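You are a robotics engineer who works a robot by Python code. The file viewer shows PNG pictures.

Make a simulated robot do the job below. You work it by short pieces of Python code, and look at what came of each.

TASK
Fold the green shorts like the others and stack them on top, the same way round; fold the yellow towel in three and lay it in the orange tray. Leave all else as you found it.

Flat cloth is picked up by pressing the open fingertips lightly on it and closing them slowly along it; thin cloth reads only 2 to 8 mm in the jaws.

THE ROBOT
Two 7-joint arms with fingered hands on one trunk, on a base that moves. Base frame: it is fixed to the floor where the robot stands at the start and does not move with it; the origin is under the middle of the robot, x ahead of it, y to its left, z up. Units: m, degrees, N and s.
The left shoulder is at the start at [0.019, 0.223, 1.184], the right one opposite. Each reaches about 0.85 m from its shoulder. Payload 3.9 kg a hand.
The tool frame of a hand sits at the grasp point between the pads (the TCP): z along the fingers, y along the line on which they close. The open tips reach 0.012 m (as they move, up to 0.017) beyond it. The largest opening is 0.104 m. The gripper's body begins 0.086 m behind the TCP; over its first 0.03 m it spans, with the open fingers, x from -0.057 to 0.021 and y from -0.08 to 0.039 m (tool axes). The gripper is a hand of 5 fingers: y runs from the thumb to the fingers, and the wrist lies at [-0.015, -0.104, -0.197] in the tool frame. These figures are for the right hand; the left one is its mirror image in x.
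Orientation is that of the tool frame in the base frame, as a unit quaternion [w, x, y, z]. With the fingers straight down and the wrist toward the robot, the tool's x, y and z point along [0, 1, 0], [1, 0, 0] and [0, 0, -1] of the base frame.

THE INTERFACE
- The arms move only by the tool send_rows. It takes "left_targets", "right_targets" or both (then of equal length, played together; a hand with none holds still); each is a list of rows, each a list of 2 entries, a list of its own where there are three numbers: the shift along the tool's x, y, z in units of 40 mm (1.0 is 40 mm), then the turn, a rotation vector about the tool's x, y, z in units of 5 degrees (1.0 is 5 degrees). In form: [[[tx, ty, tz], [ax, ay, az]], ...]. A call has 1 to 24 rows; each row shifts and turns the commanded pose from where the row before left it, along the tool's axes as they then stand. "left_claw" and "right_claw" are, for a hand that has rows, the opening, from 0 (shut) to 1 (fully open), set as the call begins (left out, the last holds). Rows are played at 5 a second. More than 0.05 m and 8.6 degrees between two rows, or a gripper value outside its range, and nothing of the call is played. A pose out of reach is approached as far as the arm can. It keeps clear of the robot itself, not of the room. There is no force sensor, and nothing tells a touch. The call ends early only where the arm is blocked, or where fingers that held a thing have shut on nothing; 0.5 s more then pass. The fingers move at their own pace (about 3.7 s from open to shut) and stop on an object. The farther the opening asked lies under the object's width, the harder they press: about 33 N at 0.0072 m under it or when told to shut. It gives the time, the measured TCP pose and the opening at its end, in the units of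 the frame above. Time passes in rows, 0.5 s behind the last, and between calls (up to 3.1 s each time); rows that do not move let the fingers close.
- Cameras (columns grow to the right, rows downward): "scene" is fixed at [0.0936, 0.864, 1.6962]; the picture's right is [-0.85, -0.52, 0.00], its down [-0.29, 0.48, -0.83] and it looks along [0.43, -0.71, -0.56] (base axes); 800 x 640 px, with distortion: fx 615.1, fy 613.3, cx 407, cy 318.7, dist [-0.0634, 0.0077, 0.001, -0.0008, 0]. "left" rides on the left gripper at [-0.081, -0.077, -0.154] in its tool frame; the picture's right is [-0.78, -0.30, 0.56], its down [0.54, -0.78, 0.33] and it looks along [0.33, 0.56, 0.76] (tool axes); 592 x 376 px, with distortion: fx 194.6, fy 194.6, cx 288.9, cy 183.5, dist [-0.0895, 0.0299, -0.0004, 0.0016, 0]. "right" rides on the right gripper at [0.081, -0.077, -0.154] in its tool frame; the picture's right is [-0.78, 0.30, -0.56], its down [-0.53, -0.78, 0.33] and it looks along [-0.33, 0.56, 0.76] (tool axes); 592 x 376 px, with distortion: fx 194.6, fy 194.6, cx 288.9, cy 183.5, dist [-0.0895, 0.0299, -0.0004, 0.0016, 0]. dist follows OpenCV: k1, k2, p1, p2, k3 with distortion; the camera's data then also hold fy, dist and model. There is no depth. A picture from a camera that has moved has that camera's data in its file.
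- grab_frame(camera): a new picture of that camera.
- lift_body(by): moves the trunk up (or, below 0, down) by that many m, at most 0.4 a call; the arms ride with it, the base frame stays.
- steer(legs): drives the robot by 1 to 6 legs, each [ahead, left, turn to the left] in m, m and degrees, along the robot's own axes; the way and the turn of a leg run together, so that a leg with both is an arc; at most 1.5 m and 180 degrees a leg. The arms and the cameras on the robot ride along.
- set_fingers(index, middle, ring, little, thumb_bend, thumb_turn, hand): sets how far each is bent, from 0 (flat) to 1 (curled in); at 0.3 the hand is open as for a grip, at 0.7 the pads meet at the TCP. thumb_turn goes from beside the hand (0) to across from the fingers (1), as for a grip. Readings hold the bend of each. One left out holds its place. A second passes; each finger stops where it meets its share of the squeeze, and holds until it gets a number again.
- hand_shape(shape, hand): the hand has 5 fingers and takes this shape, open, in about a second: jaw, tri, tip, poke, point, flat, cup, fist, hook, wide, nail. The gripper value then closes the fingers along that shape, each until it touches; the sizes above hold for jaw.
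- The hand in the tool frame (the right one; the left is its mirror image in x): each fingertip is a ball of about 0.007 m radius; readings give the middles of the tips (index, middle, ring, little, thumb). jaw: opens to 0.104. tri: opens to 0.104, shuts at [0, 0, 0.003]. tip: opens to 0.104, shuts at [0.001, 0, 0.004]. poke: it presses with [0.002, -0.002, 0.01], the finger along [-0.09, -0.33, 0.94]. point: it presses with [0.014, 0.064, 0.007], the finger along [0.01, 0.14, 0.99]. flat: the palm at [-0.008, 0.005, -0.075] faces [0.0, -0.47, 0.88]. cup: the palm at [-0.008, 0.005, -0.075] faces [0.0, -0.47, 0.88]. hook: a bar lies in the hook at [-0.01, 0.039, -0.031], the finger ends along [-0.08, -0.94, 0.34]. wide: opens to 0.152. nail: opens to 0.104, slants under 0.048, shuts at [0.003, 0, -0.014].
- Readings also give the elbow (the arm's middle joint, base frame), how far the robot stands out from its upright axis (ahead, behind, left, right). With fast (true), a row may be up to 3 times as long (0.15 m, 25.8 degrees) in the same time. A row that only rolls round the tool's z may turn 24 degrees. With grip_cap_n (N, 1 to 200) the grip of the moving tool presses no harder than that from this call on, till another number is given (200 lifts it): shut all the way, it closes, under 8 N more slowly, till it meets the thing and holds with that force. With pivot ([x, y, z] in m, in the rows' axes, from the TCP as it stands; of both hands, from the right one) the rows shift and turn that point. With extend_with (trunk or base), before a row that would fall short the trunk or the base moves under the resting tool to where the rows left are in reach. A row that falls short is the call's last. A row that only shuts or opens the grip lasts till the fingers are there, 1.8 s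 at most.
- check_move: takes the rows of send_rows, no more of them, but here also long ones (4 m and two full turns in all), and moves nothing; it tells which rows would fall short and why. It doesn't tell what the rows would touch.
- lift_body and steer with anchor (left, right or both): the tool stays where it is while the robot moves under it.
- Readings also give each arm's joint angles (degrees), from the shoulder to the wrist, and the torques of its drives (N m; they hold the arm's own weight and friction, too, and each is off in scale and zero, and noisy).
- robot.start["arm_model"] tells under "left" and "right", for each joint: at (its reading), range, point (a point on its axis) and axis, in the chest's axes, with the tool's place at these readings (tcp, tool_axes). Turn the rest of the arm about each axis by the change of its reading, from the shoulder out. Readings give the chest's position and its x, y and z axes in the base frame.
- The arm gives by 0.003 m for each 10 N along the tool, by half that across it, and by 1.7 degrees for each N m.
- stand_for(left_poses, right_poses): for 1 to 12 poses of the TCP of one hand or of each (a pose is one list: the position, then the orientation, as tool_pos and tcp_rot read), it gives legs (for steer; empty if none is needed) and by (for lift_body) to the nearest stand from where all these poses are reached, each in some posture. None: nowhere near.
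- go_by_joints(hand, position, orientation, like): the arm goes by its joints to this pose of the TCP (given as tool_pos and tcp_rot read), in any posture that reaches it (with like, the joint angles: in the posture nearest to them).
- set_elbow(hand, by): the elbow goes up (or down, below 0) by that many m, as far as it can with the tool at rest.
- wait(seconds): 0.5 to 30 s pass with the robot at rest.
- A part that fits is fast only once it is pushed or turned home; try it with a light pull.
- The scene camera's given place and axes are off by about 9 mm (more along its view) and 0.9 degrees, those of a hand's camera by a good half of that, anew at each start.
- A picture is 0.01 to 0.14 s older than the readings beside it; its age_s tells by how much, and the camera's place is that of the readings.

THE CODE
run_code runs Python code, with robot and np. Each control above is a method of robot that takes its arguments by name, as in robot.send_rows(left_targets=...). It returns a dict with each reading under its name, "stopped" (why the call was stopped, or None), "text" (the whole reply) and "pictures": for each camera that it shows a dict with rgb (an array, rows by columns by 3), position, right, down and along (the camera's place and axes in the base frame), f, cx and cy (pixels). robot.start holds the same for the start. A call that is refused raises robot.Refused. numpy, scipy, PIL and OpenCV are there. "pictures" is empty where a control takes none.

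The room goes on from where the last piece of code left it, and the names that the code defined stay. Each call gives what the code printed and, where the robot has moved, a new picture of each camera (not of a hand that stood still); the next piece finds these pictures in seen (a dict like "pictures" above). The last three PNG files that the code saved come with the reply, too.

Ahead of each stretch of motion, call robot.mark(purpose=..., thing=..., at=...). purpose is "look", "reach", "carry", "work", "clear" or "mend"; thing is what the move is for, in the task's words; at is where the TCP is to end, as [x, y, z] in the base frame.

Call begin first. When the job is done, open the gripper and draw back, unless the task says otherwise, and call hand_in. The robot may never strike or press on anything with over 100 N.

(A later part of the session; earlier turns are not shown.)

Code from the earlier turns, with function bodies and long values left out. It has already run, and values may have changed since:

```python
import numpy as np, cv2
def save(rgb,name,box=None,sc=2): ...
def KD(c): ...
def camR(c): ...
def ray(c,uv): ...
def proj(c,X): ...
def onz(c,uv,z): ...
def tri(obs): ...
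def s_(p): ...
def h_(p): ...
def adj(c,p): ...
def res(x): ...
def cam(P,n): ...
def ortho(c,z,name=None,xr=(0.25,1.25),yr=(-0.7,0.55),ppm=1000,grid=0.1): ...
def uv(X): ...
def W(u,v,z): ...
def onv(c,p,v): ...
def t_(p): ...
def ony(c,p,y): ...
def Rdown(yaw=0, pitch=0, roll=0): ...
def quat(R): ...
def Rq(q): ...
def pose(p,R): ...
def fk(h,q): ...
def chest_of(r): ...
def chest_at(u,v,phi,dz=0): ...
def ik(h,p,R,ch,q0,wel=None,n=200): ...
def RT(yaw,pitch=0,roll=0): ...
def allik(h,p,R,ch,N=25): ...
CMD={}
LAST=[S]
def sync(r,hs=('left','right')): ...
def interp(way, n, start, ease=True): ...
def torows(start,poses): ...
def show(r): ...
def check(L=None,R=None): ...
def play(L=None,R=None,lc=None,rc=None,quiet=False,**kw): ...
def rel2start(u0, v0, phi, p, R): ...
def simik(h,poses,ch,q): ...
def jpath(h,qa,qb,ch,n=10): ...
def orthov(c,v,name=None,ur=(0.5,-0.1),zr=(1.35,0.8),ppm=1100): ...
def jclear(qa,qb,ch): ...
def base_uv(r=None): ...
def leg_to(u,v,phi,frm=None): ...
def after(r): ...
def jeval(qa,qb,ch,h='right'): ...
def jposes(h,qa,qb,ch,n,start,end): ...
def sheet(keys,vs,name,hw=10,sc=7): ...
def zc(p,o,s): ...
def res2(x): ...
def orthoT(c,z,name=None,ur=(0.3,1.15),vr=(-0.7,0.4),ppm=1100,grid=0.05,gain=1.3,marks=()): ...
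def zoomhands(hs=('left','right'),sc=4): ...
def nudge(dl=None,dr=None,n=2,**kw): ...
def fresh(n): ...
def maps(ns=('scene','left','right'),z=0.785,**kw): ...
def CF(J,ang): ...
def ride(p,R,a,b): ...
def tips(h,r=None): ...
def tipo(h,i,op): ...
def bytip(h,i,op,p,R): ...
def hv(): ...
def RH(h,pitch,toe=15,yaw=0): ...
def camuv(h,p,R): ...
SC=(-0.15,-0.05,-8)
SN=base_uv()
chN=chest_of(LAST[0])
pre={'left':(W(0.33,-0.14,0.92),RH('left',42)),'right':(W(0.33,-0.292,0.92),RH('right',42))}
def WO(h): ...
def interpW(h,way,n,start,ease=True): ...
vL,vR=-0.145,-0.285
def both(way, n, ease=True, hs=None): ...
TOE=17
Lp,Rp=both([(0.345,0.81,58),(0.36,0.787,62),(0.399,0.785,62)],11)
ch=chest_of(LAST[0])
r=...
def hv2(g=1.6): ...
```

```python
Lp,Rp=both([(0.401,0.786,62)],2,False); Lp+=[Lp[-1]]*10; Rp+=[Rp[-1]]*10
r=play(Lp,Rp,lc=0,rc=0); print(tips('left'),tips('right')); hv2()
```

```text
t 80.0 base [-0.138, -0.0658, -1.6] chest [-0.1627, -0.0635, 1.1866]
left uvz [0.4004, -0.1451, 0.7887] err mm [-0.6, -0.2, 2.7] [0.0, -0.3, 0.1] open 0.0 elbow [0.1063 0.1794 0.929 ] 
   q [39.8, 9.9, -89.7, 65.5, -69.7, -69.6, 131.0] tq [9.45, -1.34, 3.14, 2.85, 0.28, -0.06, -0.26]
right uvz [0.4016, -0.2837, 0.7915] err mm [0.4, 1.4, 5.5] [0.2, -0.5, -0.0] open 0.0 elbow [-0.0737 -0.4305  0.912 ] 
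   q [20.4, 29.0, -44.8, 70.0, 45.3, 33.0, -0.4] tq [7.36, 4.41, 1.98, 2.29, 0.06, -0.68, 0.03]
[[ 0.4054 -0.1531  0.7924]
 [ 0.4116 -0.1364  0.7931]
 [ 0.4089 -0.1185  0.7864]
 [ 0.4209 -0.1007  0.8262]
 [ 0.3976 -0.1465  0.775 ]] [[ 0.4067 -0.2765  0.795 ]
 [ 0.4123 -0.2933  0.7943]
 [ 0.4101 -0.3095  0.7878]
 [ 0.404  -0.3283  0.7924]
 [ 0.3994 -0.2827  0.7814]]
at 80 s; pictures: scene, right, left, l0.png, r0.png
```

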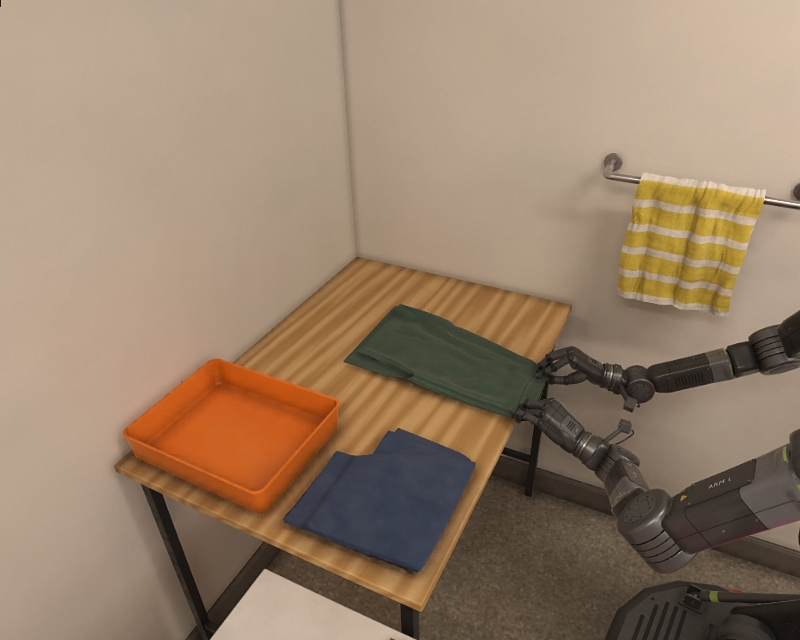

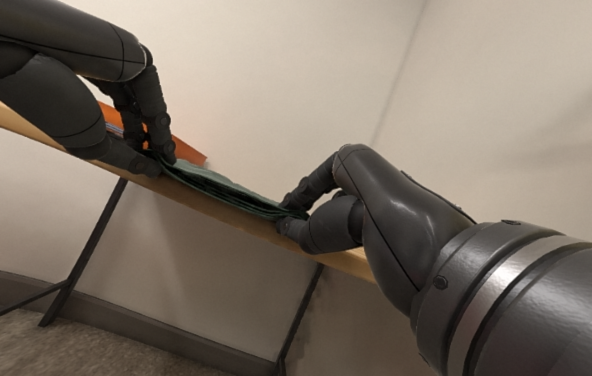

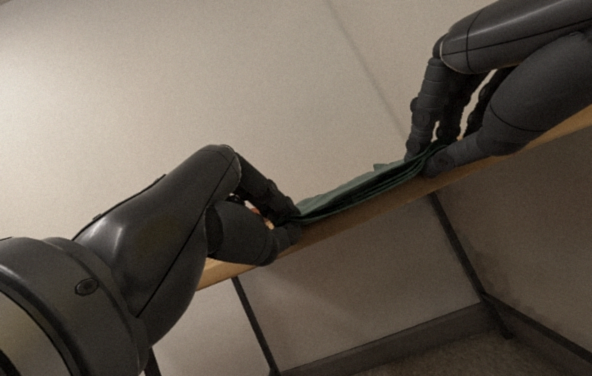

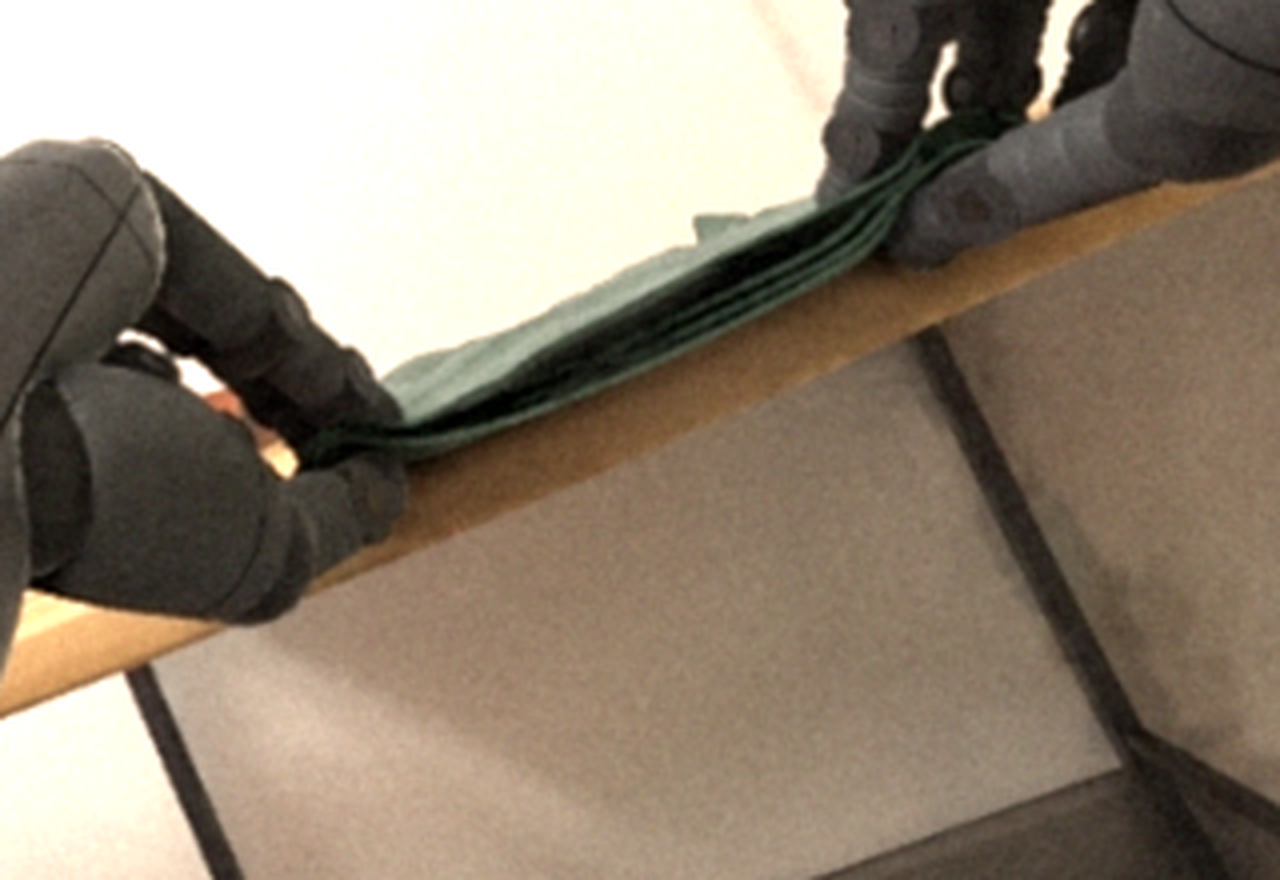

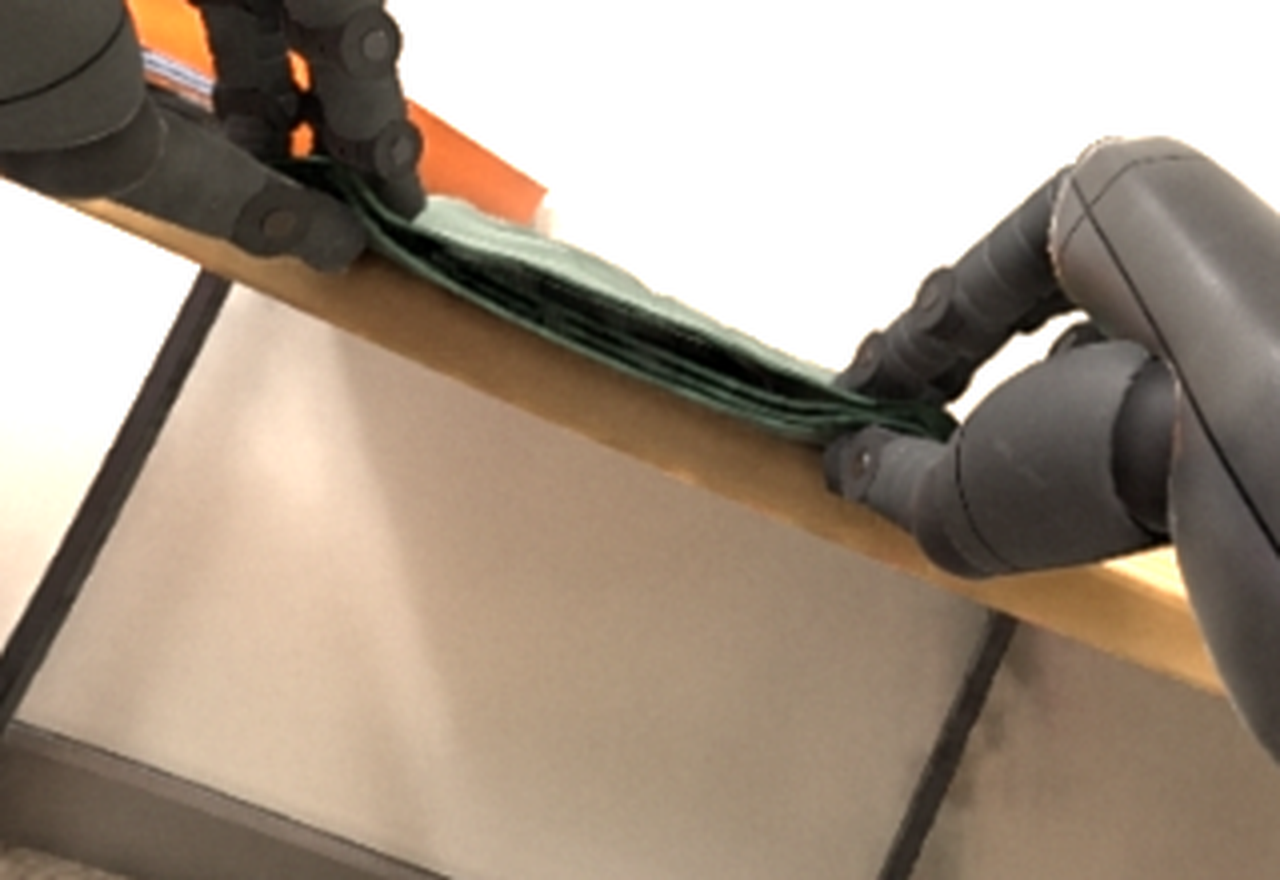

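```python
robot.mark(purpose='work',thing='green shorts',at=list(W(0.635,vR,0.83)))
Lp,Rp=both([(0.395,0.81,61),(0.345,0.895,52),(0.275,0.985,40)],17)
ch=chest_of(LAST[0]); simik('right',Rp,ch,LAST[0]['right_joint angles']); simik('left',Lp,ch,LAST[0]['left_joint angles'])
if check(Lp,Rp): r=play(Lp,Rp)
maps(('scene',),z=0.787,ur=(0.25,0.95),vr=(-0.55,0.1),ppm=1600,gain=1.7)
c=fresh('scene');save(np.clip(c['rgb']*1.5,0,255),'s0.png',(360,250,680,470),4)
```

```text
right 0 [ 20.  30. -44.  72.  46.  31.  -1.] 0.0 0.0 elbow [-0.0787 -0.4341  0.9142] wrist [ 0.187  -0.3571  0.7906]
right 3 [ 14.  32. -36.  85.  51.  20.  -8.] 0.0 0.0 elbow [-0.1071 -0.4429  0.9126] wrist [ 0.1725 -0.3571  0.8334]
right 6 [  5.  28. -19. 100.  52.   1. -15.] 0.0 0.0 elbow [-0.1468 -0.4201  0.8949] wrist [ 0.1495 -0.3571  0.89  ]
right 9 [ -1.  20.  -6. 114.  43. -21. -10.] 0.0 0.0 elbow [-0.1692 -0.3798  0.8772] wrist [ 0.124  -0.3571  0.9506]
right 12 [ -2.  17.  -0. 125.  37. -38.  -2.] 0.0 0.0 elbow [-0.1731 -0.3671  0.8731] wrist [ 0.0992 -0.3571  1.0058]
right 15 [ -1.  18.   3. 133.  34. -50.   4.] 0.0 0.0 elbow [-0.1665 -0.3706  0.874 ] wrist [ 0.0809 -0.3571  1.0484]
right 16 [  0.  18.   3. 134.  34. -53.   6.] 0.0 0.0 elbow [-0.1635 -0.3729  0.8747] wrist [ 0.0765 -0.3571  1.059 ]
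left 0 [ 40.  11. -89.  68. -69. -69. 129.] 0.0 0.0 elbow [0.1071 0.1838 0.9301] wrist [ 0.187  -0.0729  0.7905]
left 3 [ 41.  14. -87.  80. -63. -70. 120.] 0.0 0.0 elbow [0.1109 0.2057 0.9352] wrist [ 0.1726 -0.0729  0.8333]
left 6 [ 41.  18. -85.  94. -54. -73. 108.] 0.0 0.0 elbow [0.1142 0.2236 0.9411] wrist [ 0.1496 -0.0729  0.8899]
left 9 [ 42.  19. -83. 107. -45. -78.  97.] 0.0 0.0 elbow [0.1189 0.23   0.9467] wrist [ 0.124  -0.0729  0.9506]
left 12 [ 43.  18. -80. 117. -37. -86.  88.] 0.0 0.0 elbow [0.1242 0.2239 0.9502] wrist [ 0.0992 -0.073   1.0057]
left 15 [ 44.  16. -77. 124. -31. -93.  82.] 0.0 0.0 elbow [0.1296 0.2105 0.9528] wrist [ 0.081  -0.073   1.0483]
left 16 [ 45.  15. -77. 125. -30. -95.  81.] 0.0 0.0 elbow [0.1311 0.2059 0.9536] wrist [ 0.0765 -0.073   1.0589]
every row is in reach
t 84.4 base [-0.138, -0.0658, -1.6] chest [-0.1618, -0.0638, 1.1856]
left uvz [0.2753, -0.145, 0.9851] err mm [0.2, 0.0, 0.1] [-0.0, 0.2, -0.0] open 0.0 elbow [0.1324 0.2057 0.953 ] 
   q [44.7, 15.1, -76.2, 125.7, -29.2, -95.0, 80.5] tq [9.94, -1.87, 4.75, 4.94, -1.0, 0.31, -0.25]
right uvz [0.2744, -0.2842, 0.9854] err mm [-0.7, 0.7, 0.4] [-0.1, 0.0, -0.1] open 0.0 elbow [-0.156 -0.347  0.866] 
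   q [0.6, 12.9, 5.3, 135.0, 34.6, -56.6, 0.8] tq [7.97, 2.8, 1.95, 5.03, 0.19, 1.37, 0.06]
at 85 s; pictures: scene, right, left, m_scene.png, s0.png
```

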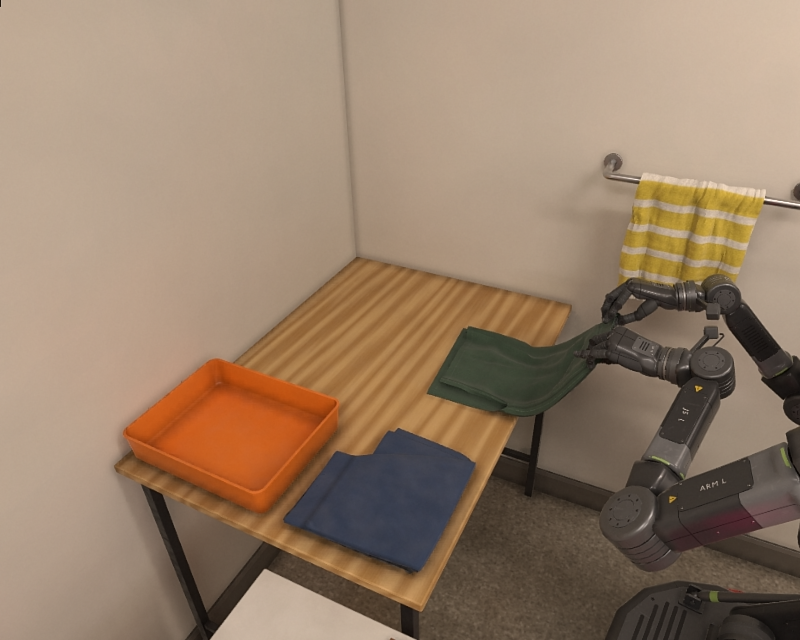

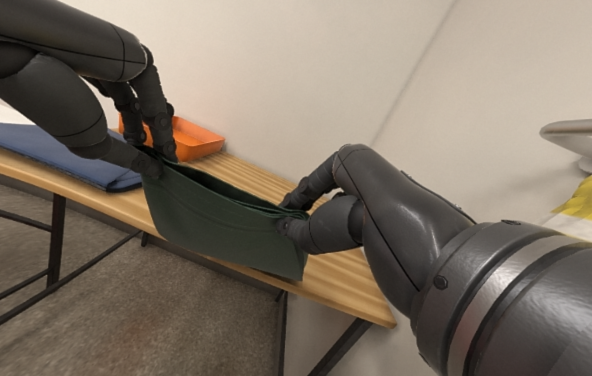

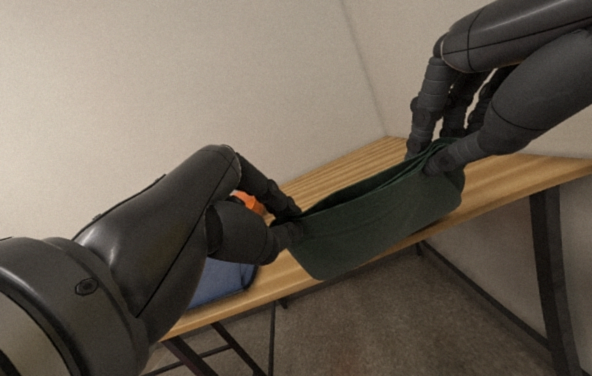

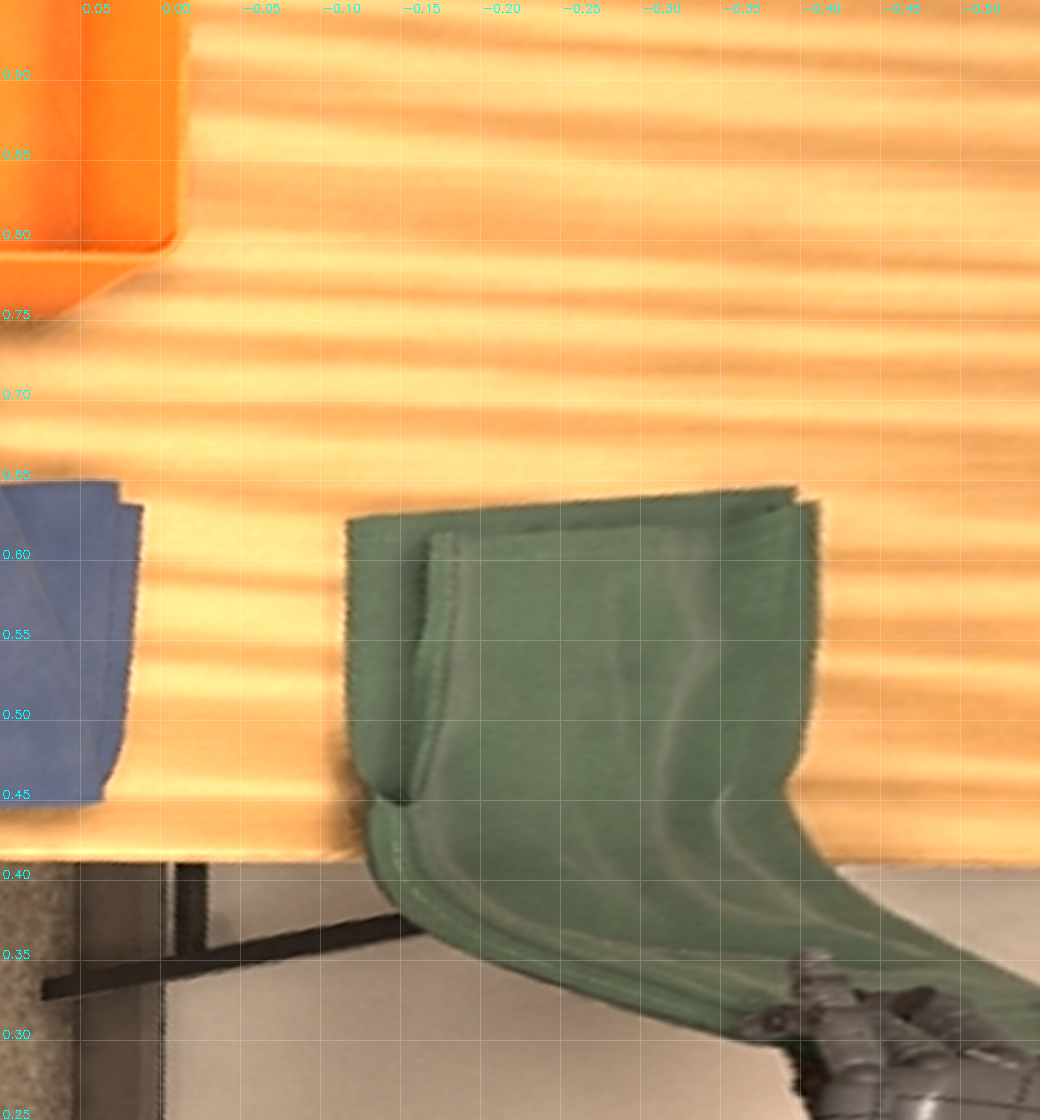

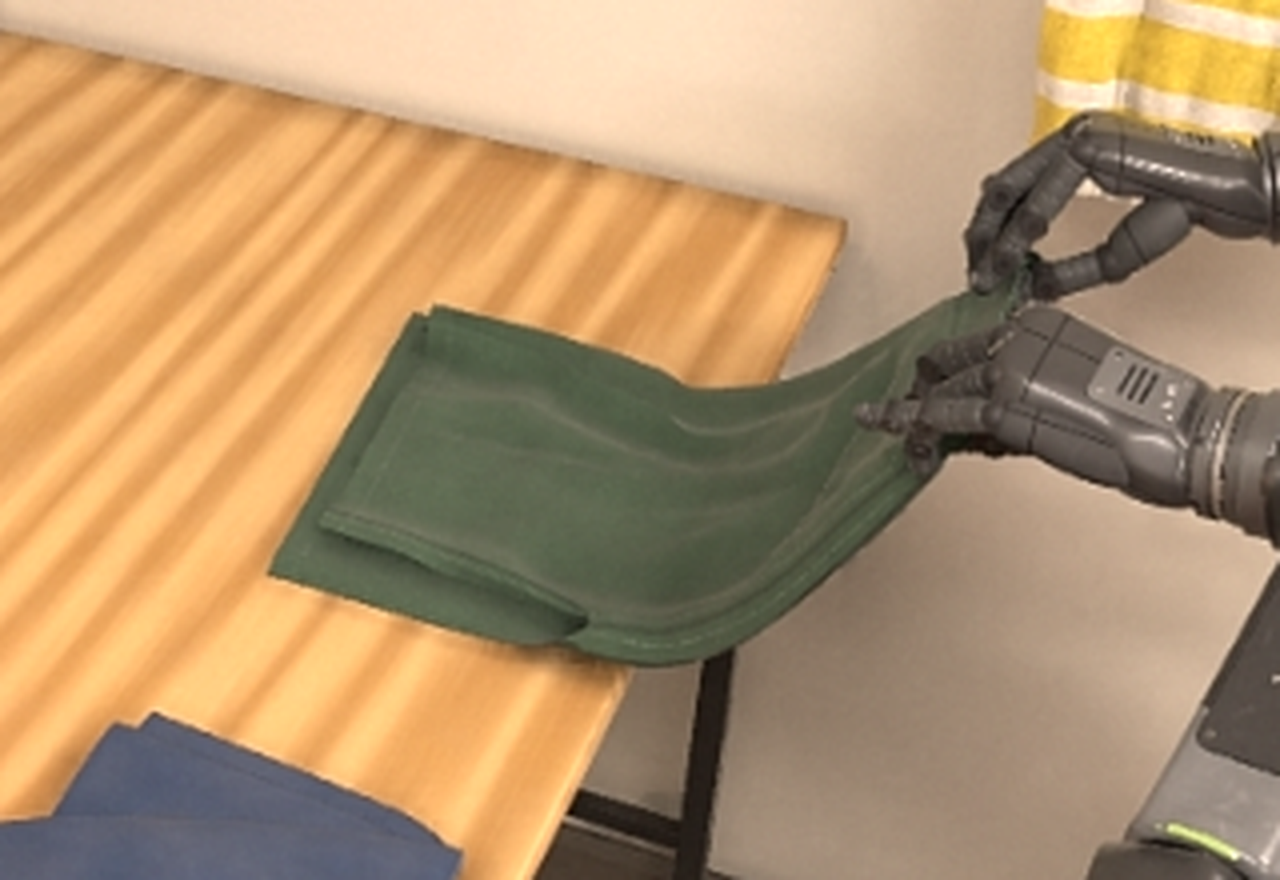

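```python
Lp=interp([(W(0.272,vL,1.037),RH('left',37,TOE))],6,CMD['left']); Rp=interp([(W(0.27,vR,1.043),RH('right',37,TOE))],6,CMD['right'])
ch=chest_of(LAST[0]); simik('right',Rp[-1:],ch,LAST[0]['right_joint angles']); simik('left',Lp[-1:],ch,LAST[0]['left_joint angles'])
if check(Lp,Rp): r=play(Lp,Rp)
maps(('scene',),z=0.787,ur=(0.25,0.75),vr=(-0.55,0.1),ppm=1800,gain=1.7)
c=fresh('scene');save(np.clip(c['rgb']*1.5,0,255),'s0.png',(400,250,680,470),4)
```

```text
right 0 [ 12.  16.   6. 139.  35. -73.  10.] 0.0 0.0 elbow [-0.0973 -0.3703  0.8788] wrist [ 0.0757 -0.3571  1.1273]
left 0 [  50.   11.  -70.  129.  -21. -103.   74.] 0.0 0.0 elbow [0.1514 0.1797 0.9711] wrist [ 0.0777 -0.073   1.1212]
every row is in reach
t 86.5 base [-0.138, -0.0658, -1.6] chest [-0.1615, -0.0639, 1.1859]
left uvz [0.2725, -0.1455, 1.0366] err mm [0.5, -0.4, -0.4] [0.1, 0.2, 0.0] open 0.0 elbow [0.1506 0.1796 0.971 ] 
   q [49.3, 10.8, -69.4, 129.3, -20.5, -102.6, 73.8] tq [11.38, -2.14, 4.6, 3.51, -0.92, 0.52, -0.19]
right uvz [0.2701, -0.2845, 1.0432] err mm [0.1, 0.6, 0.2] [0.2, -0.1, -0.1] open 0.0 elbow [-0.0957 -0.3657  0.877 ] 
   q [12.1, 14.6, 6.0, 139.7, 34.0, -73.6, 10.0] tq [9.79, 2.69, 2.37, 4.51, 0.17, 1.48, 0.06]
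at 87 s; pictures: scene, right, left, m_scene.png, s0.png
```

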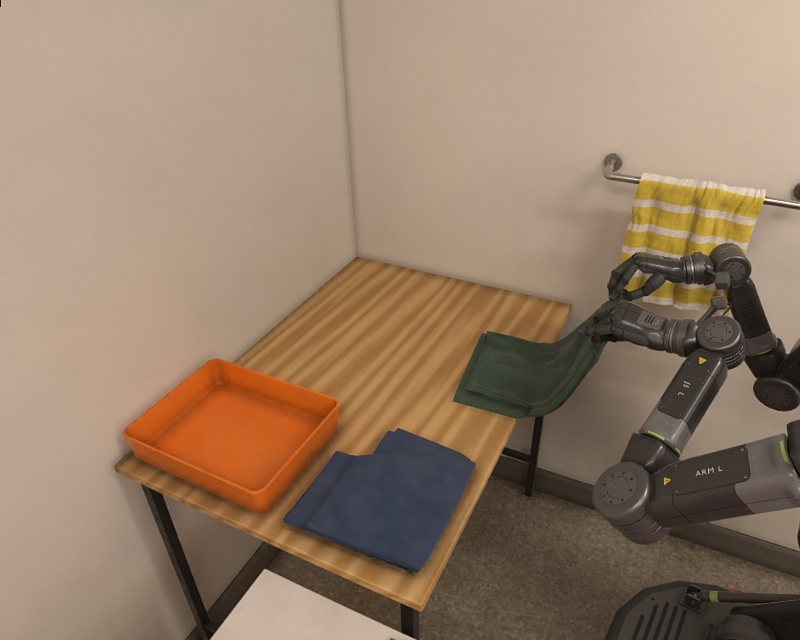

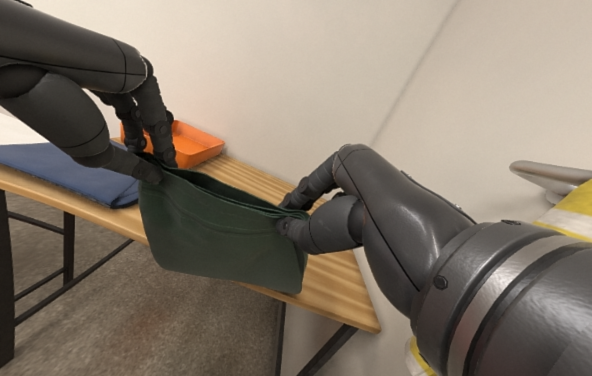

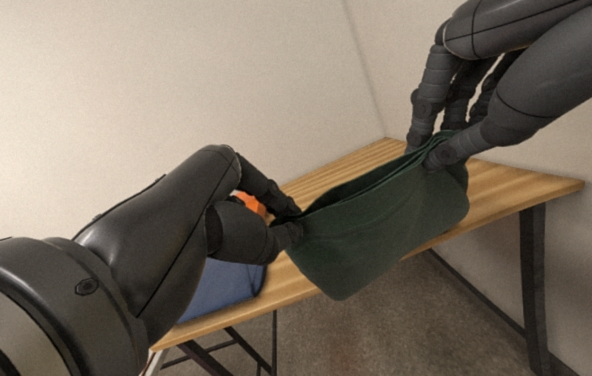

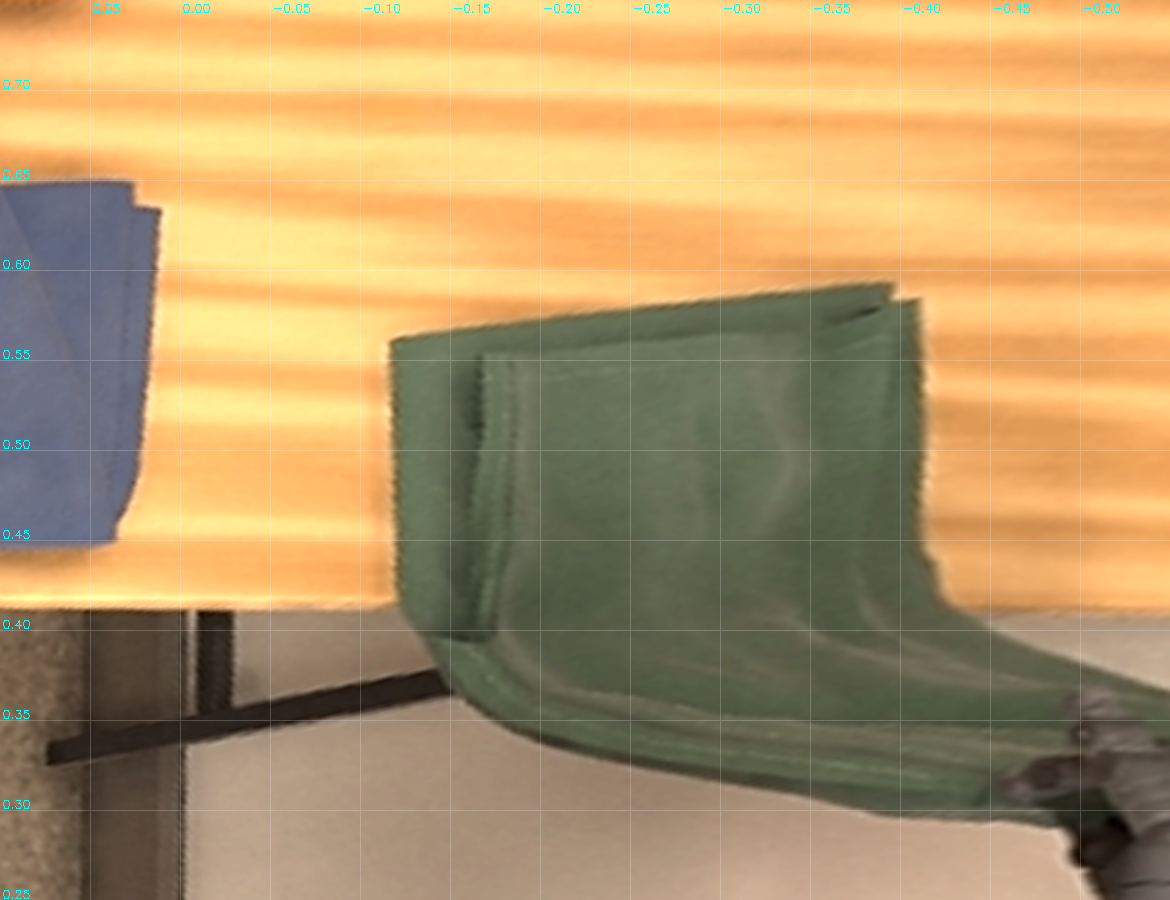

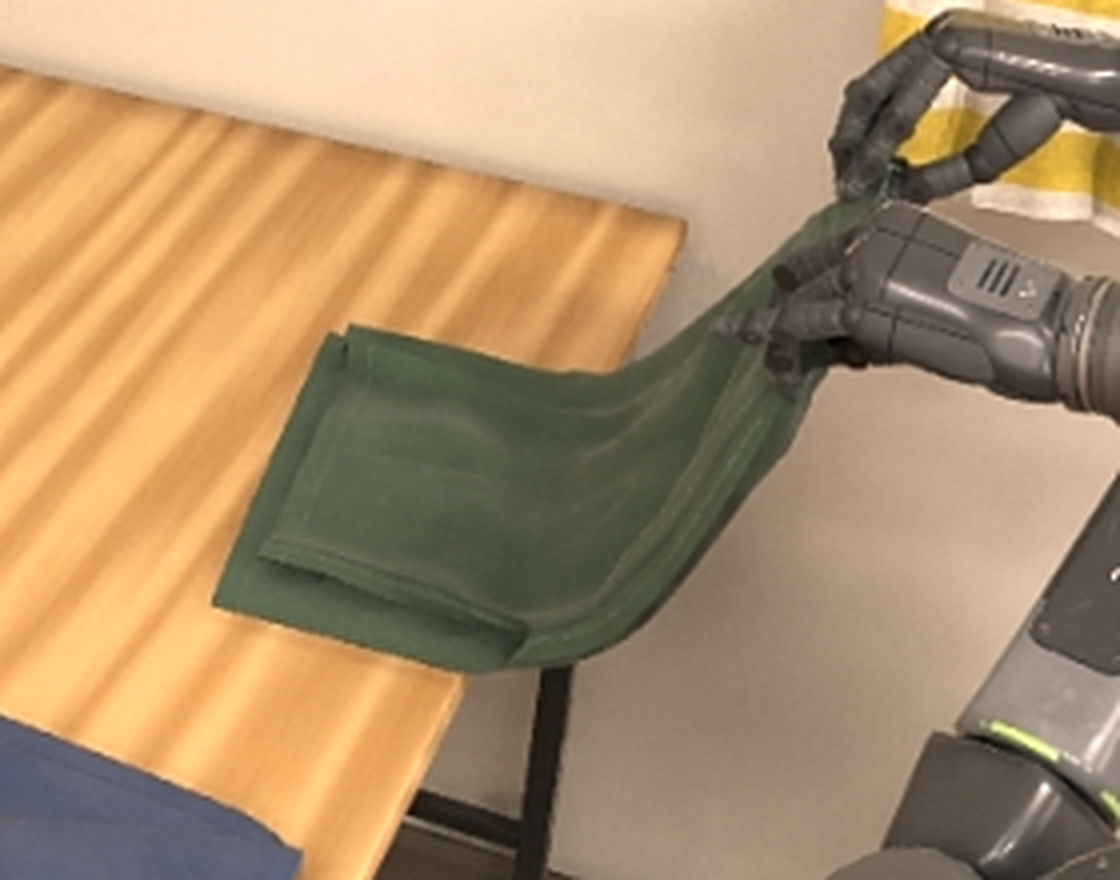

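```python
Lp=interp([(W(0.275,vL+0.03,1.042),RH('left',33,TOE))],4,CMD['left']); Rp=interp([(W(0.266,vR+0.03,1.054),RH('right',31,TOE))],4,CMD['right'])
ch=chest_of(LAST[0]); simik('right',Rp[-1:],ch,LAST[0]['right_joint angles']); simik('left',Lp[-1:],ch,LAST[0]['left_joint angles'])
if check(Lp,Rp): r=play(Lp,Rp)
maps(('scene',),z=0.787,ur=(0.25,0.75),vr=(-0.55,0.1),ppm=1800,gain=1.7)
```

```text
right 0 [ 20.  13.   0. 141.  29. -87.  17.] 0.3 0.1 elbow [-0.0516 -0.3576  0.8879] wrist [ 0.082  -0.3273  1.1582]
left 0 [  49.   14.  -64.  133.  -14. -104.   72.] 0.0 0.0 elbow [0.1512 0.2017 0.9728] wrist [ 0.087  -0.043   1.1396]
every row is in reach
t 88.2 base [-0.138, -0.0658, -1.6] chest [-0.1612, -0.0637, 1.1857]
left uvz [0.2756, -0.1151, 1.0421] err mm [0.6, -0.1, 0.1] [0.1, 0.0, -0.0] open 0.0 elbow [0.1523 0.2035 0.975 ] 
   q [49.3, 14.8, -64.0, 133.7, -13.1, -104.0, 72.3] tq [11.77, -1.34, 4.39, 3.2, -0.83, 0.42, -0.24]
right uvz [0.266, -0.2541, 1.0538] err mm [-0.1, 0.9, -0.2] [-0.1, -0.1, -0.1] open 0.0 elbow [-0.0509 -0.3606  0.888 ] 
   q [20.1, 13.0, -0.9, 141.5, 27.9, -86.6, 17.6] tq [10.52, 0.94, 2.48, 3.61, 0.07, 1.6, 0.06]
at 89 s; pictures: scene, right, left, m_scene.png
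```

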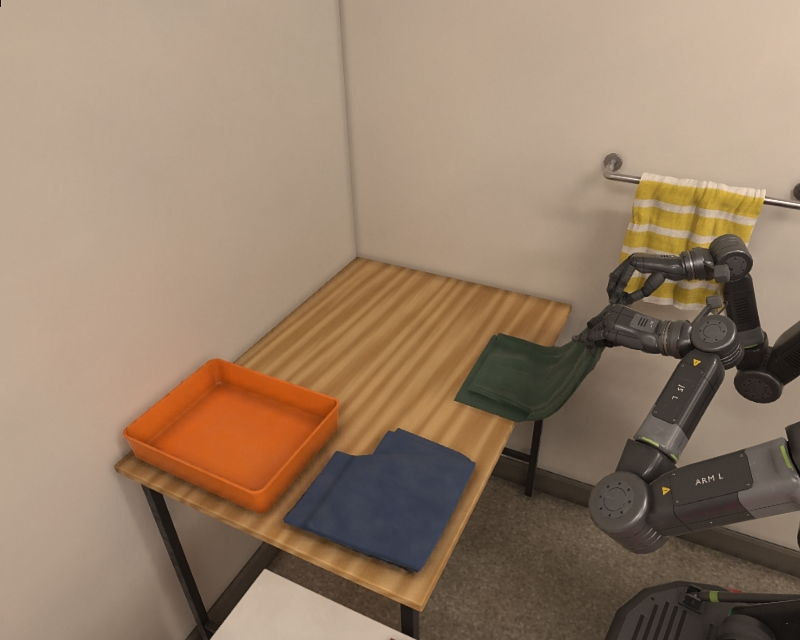

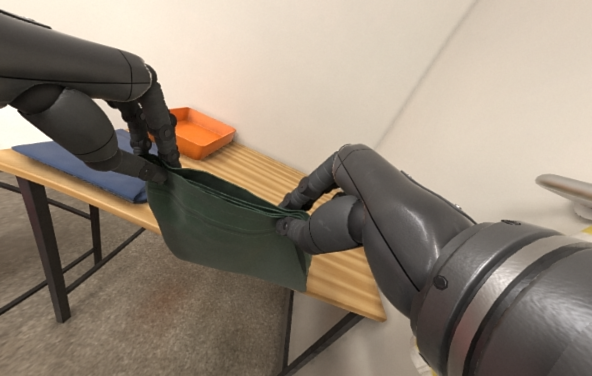

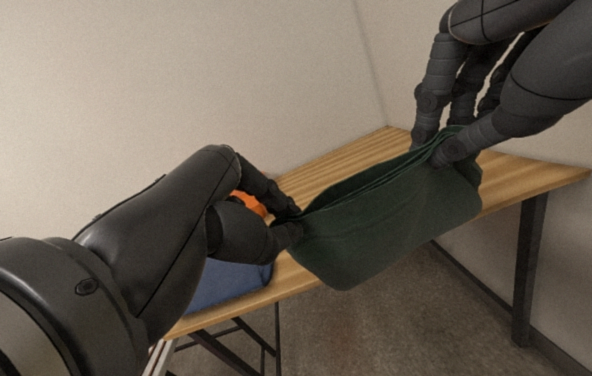

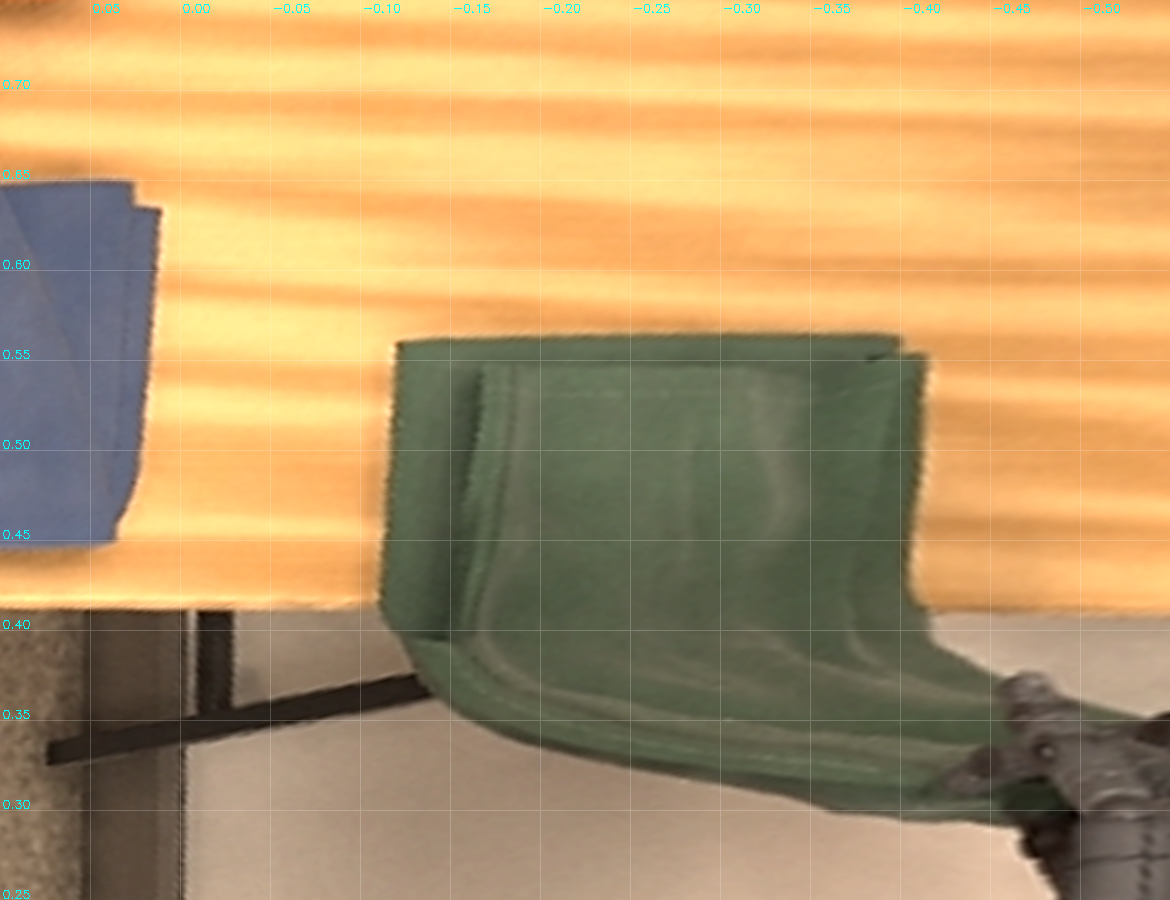

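```python
b=base_uv(); r=after(robot.steer(legs=[leg_to(b[0]+0.14,b[1]-0.005,b[2])]))
vL,vR=-0.121,-0.261
Lp,Rp=both([(0.49,0.99,22),(0.57,0.905,8),(0.612,0.835,-3)],16)
ch=chest_of(LAST[0]); simik('right',Rp,ch,LAST[0]['right_joint angles']); simik('left',Lp,ch,LAST[0]['left_joint angles'])
if check(Lp,Rp): r=play(Lp,Rp)
maps(('scene','left','right'),z=0.795,ur=(0.3,0.75),vr=(-0.5,0.05),ppm=1800,gain=1.7)
```

```text
t 90.4 base [-0.0048, -0.0501, -1.7] chest [-0.021, -0.0526, 1.1857]
left uvz [0.4164, -0.1187, 1.0412] err mm [0.0, 0.0, 0.0] [0.0, 0.0, 0.0] open 0.0 elbow [0.2916 0.1992 0.974 ] 
   q [49.3, 14.9, -64.1, 133.7, -13.2, -103.9, 72.4] tq [11.05, -0.25, 4.77, 3.27, -0.71, 0.46, -0.25]
right uvz [0.4069, -0.2582, 1.0533] err mm [0.0, 0.0, 0.0] [0.0, 0.0, 0.0] open 0.0 elbow [ 0.0885 -0.3649  0.888 ] 
   q [20.1, 13.0, -0.9, 141.4, 27.9, -86.6, 17.5] tq [11.21, 0.74, 2.25, 3.9, 0.01, 1.41, 0.1]
base uv [-0.01  -0.049 -8.   ] out [0.47, 0.37, 0.37, 0.36]
right 0 [ 20.  13.  -1. 139.  28. -86.  17.] 0.0 0.0 elbow [ 0.0909 -0.3634  0.8887] wrist [ 0.2344 -0.3301  1.1535]
right 3 [ 23.  12.  -4. 129.  27. -82.  15.] 0.0 0.0 elbow [ 0.1049 -0.3593  0.8929] wrist [ 0.2834 -0.3317  1.1363]
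right 6 [ 27.  11.  -6. 114.  26. -79.  13.] 0.0 0.0 elbow [ 0.1293 -0.3537  0.9028] wrist [ 0.3472 -0.3331  1.1125]
right 9 [ 34.   9.  -9.  97.  26. -77.  11.] 0.0 0.0 elbow [ 0.1616 -0.3462  0.92  ] wrist [ 0.4163 -0.3331  1.0837]
right 12 [ 40.   7. -10.  78.  26. -74.   8.] 0.0 0.0 elbow [ 0.193  -0.3378  0.9418] wrist [ 0.4754 -0.3331  1.0516]
right 15 [ 46.   5. -11.  62.  26. -70.   6.] 0.0 0.0 elbow [ 0.22   -0.3297  0.9659] wrist [ 0.5173 -0.3331  1.0245]
left 0 [  49.   15.  -63.  132.  -11. -102.   73.] 0.0 0.0 elbow [0.2918 0.2024 0.9732] wrist [ 0.2408 -0.0473  1.137 ]
left 3 [ 48.  17. -58. 123.  -4. -95.  73.] 0.0 0.0 elbow [0.2901 0.2121 0.973 ] wrist [ 0.2918 -0.0483  1.1279]
left 6 [ 48.  17. -55. 112.   5. -86.  71.] 0.0 0.0 elbow [0.2907 0.2145 0.9741] wrist [ 0.3555 -0.049   1.109 ]
left 9 [ 49.  16. -52.  97.  13. -77.  68.] 0.0 0.0 elbow [0.2951 0.2061 0.9777] wrist [ 0.4216 -0.049   1.0813]
left 12 [ 51.  13. -51.  82.  20. -71.  62.] 0.0 0.0 elbow [0.3016 0.1886 0.9833] wrist [ 0.4774 -0.049   1.0503]
left 15 [ 53.   9. -50.  68.  25. -66.  57.] 0.0 0.0 elbow [0.3084 0.168  0.9912] wrist [ 0.5173 -0.049   1.0244]
every row is in reach
t 95.7 base [-0.0048, -0.0501, -1.7] chest [-0.0201, -0.0526, 1.1859]
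left uvz [0.6119, -0.1218, 0.8352] err mm [0.0, -0.8, 0.2] [0.1, -0.2, -0.3] open 0.0 elbow [0.3074 0.1693 0.992 ] 
   q [53.2, 9.6, -50.7, 68.5, 25.5, -65.6, 57.2] tq [17.37, -0.62, 4.74, 5.77, -0.18, 0.61, -0.25]
right uvz [0.6113, -0.2619, 0.8359] err mm [-0.6, -0.9, 0.9] [0.1, 0.0, -0.2] open 0.0 elbow [ 0.2168 -0.3689  0.978 ] 
   q [48.5, 12.1, -25.4, 62.7, 36.0, -66.3, 14.0] tq [20.71, 0.52, 2.87, 6.16, 0.2, 0.71, 0.05]
at 98 s; pictures: scene, right, left, m_scene.png, m_left.png, m_right.png
```

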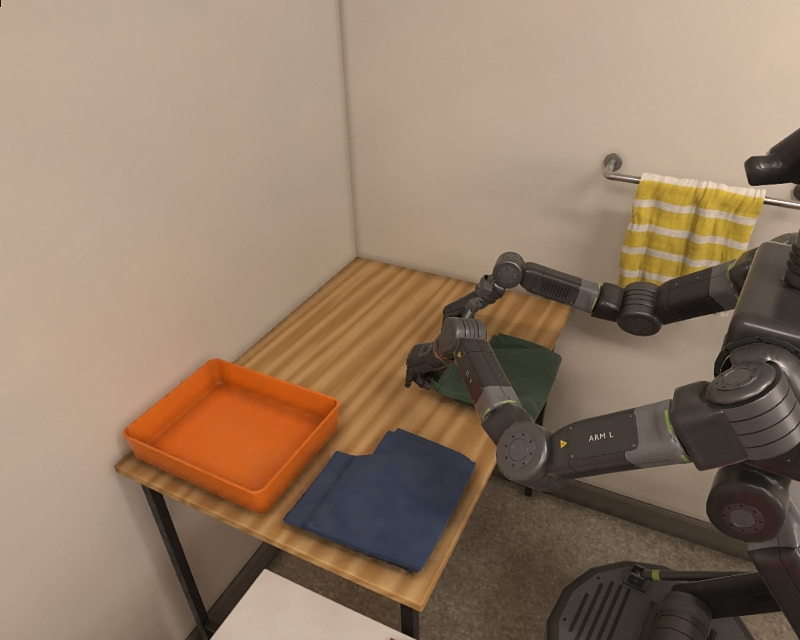

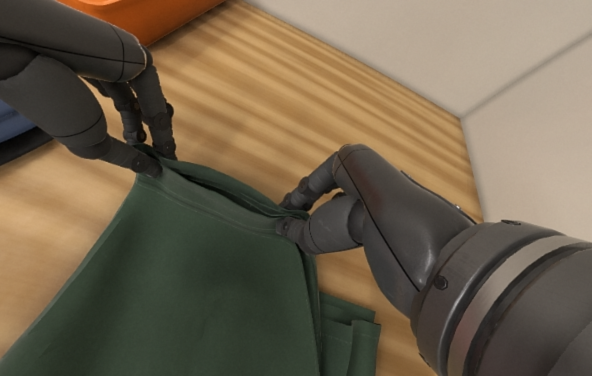

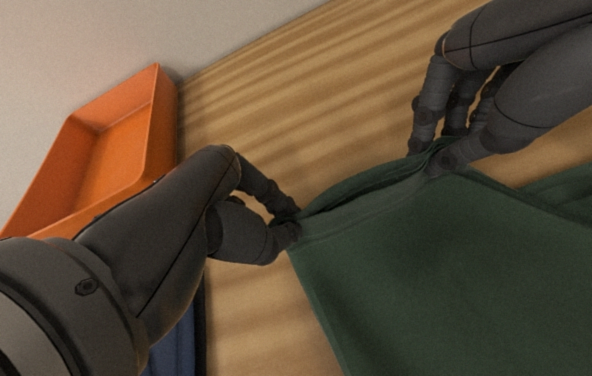

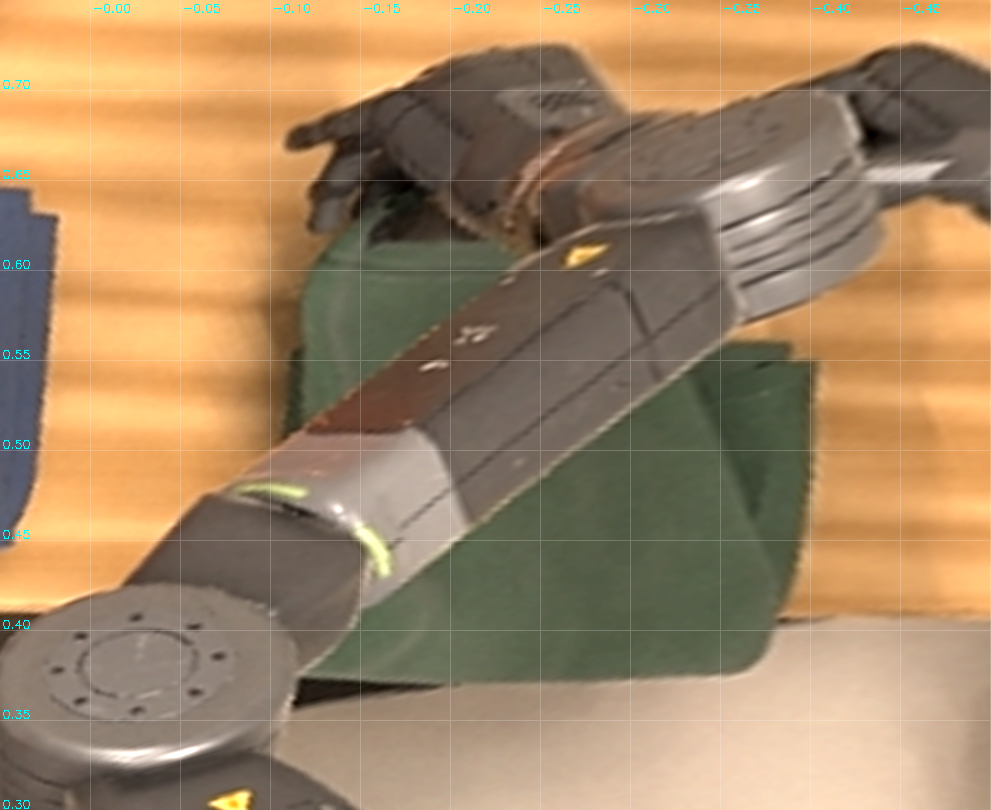

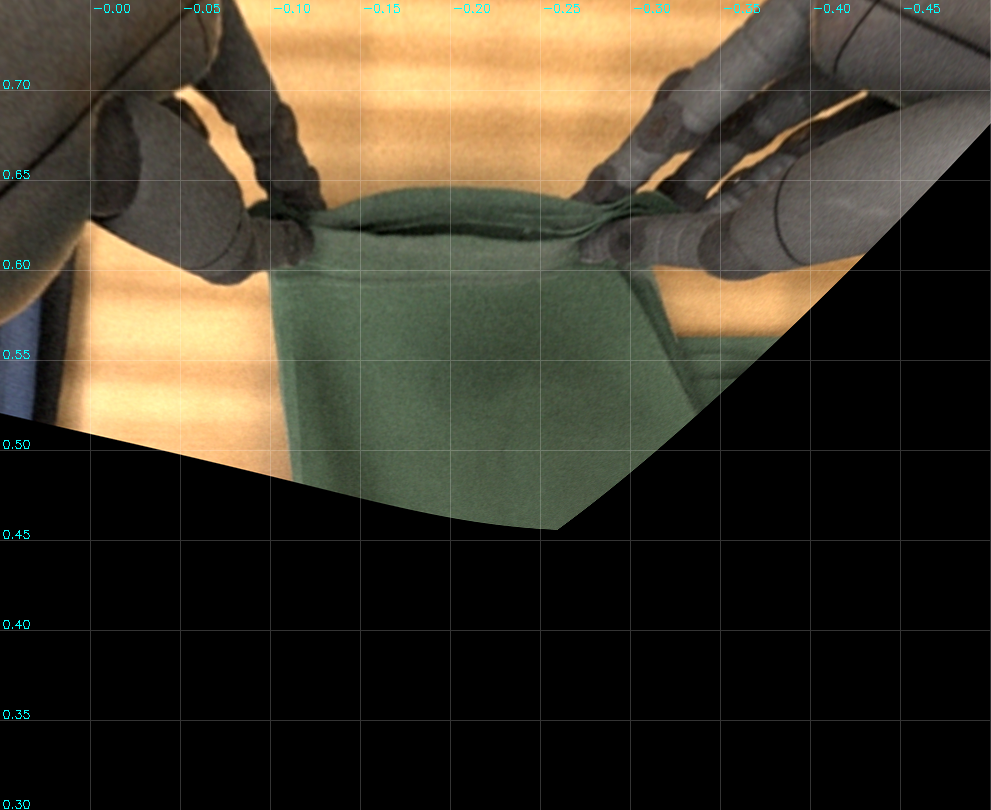

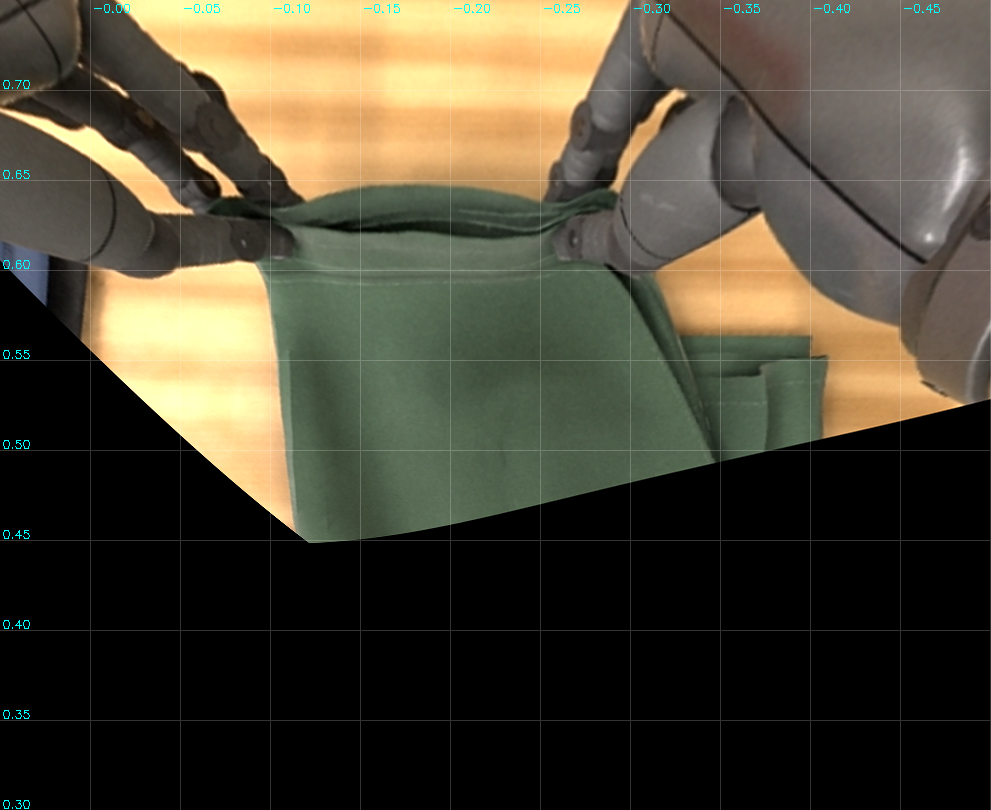

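```python
Lp,Rp=both([(0.628,0.812,-8)],4)
r=play(Lp,Rp,quiet=True)
robot.mark(purpose='clear',thing='green shorts',at=list(W(0.65,vR,0.85)))
L0,R0=CMD['left'],CMD['right']
Lp,Rp=both([(0.65,0.814,-8),(0.655,0.85,-4)],6)
r=play([L0]*3+Lp,[R0]*3+Rp,lc=0.55,rc=0.55)
maps(('scene','left','right'),z=0.795,ur=(0.3,0.75),vr=(-0.5,0.05),ppm=1800,gain=1.7)
```

```text
t 107.5 base [-0.0048, -0.0501, -1.7] chest [-0.0196, -0.0525, 1.1859]
left uvz [0.6537, -0.1222, 0.8512] err mm [-1.1, -1.3, 1.2] [-0.1, -0.1, -0.1] open 0.0568 elbow [0.3256 0.1421 1.022 ] 
   q [59.7, 5.2, -48.4, 54.6, 29.6, -62.3, 50.3] tq [17.99, -0.31, 3.98, 5.84, -0.02, 0.59, -0.19]
right uvz [0.654, -0.261, 0.8516] err mm [-1.0, -0.2, 1.6] [-0.2, -0.0, -0.1] open 0.058 elbow [ 0.2575 -0.3464  1.024 ] 
   q [59.0, 7.1, -25.3, 44.5, 37.3, -62.8, 8.4] tq [21.64, -0.8, 2.6, 6.06, 0.18, 0.7, 0.05]
at 107 s; pictures: scene, right, left, m_scene.png, m_left.png, m_right.png
```

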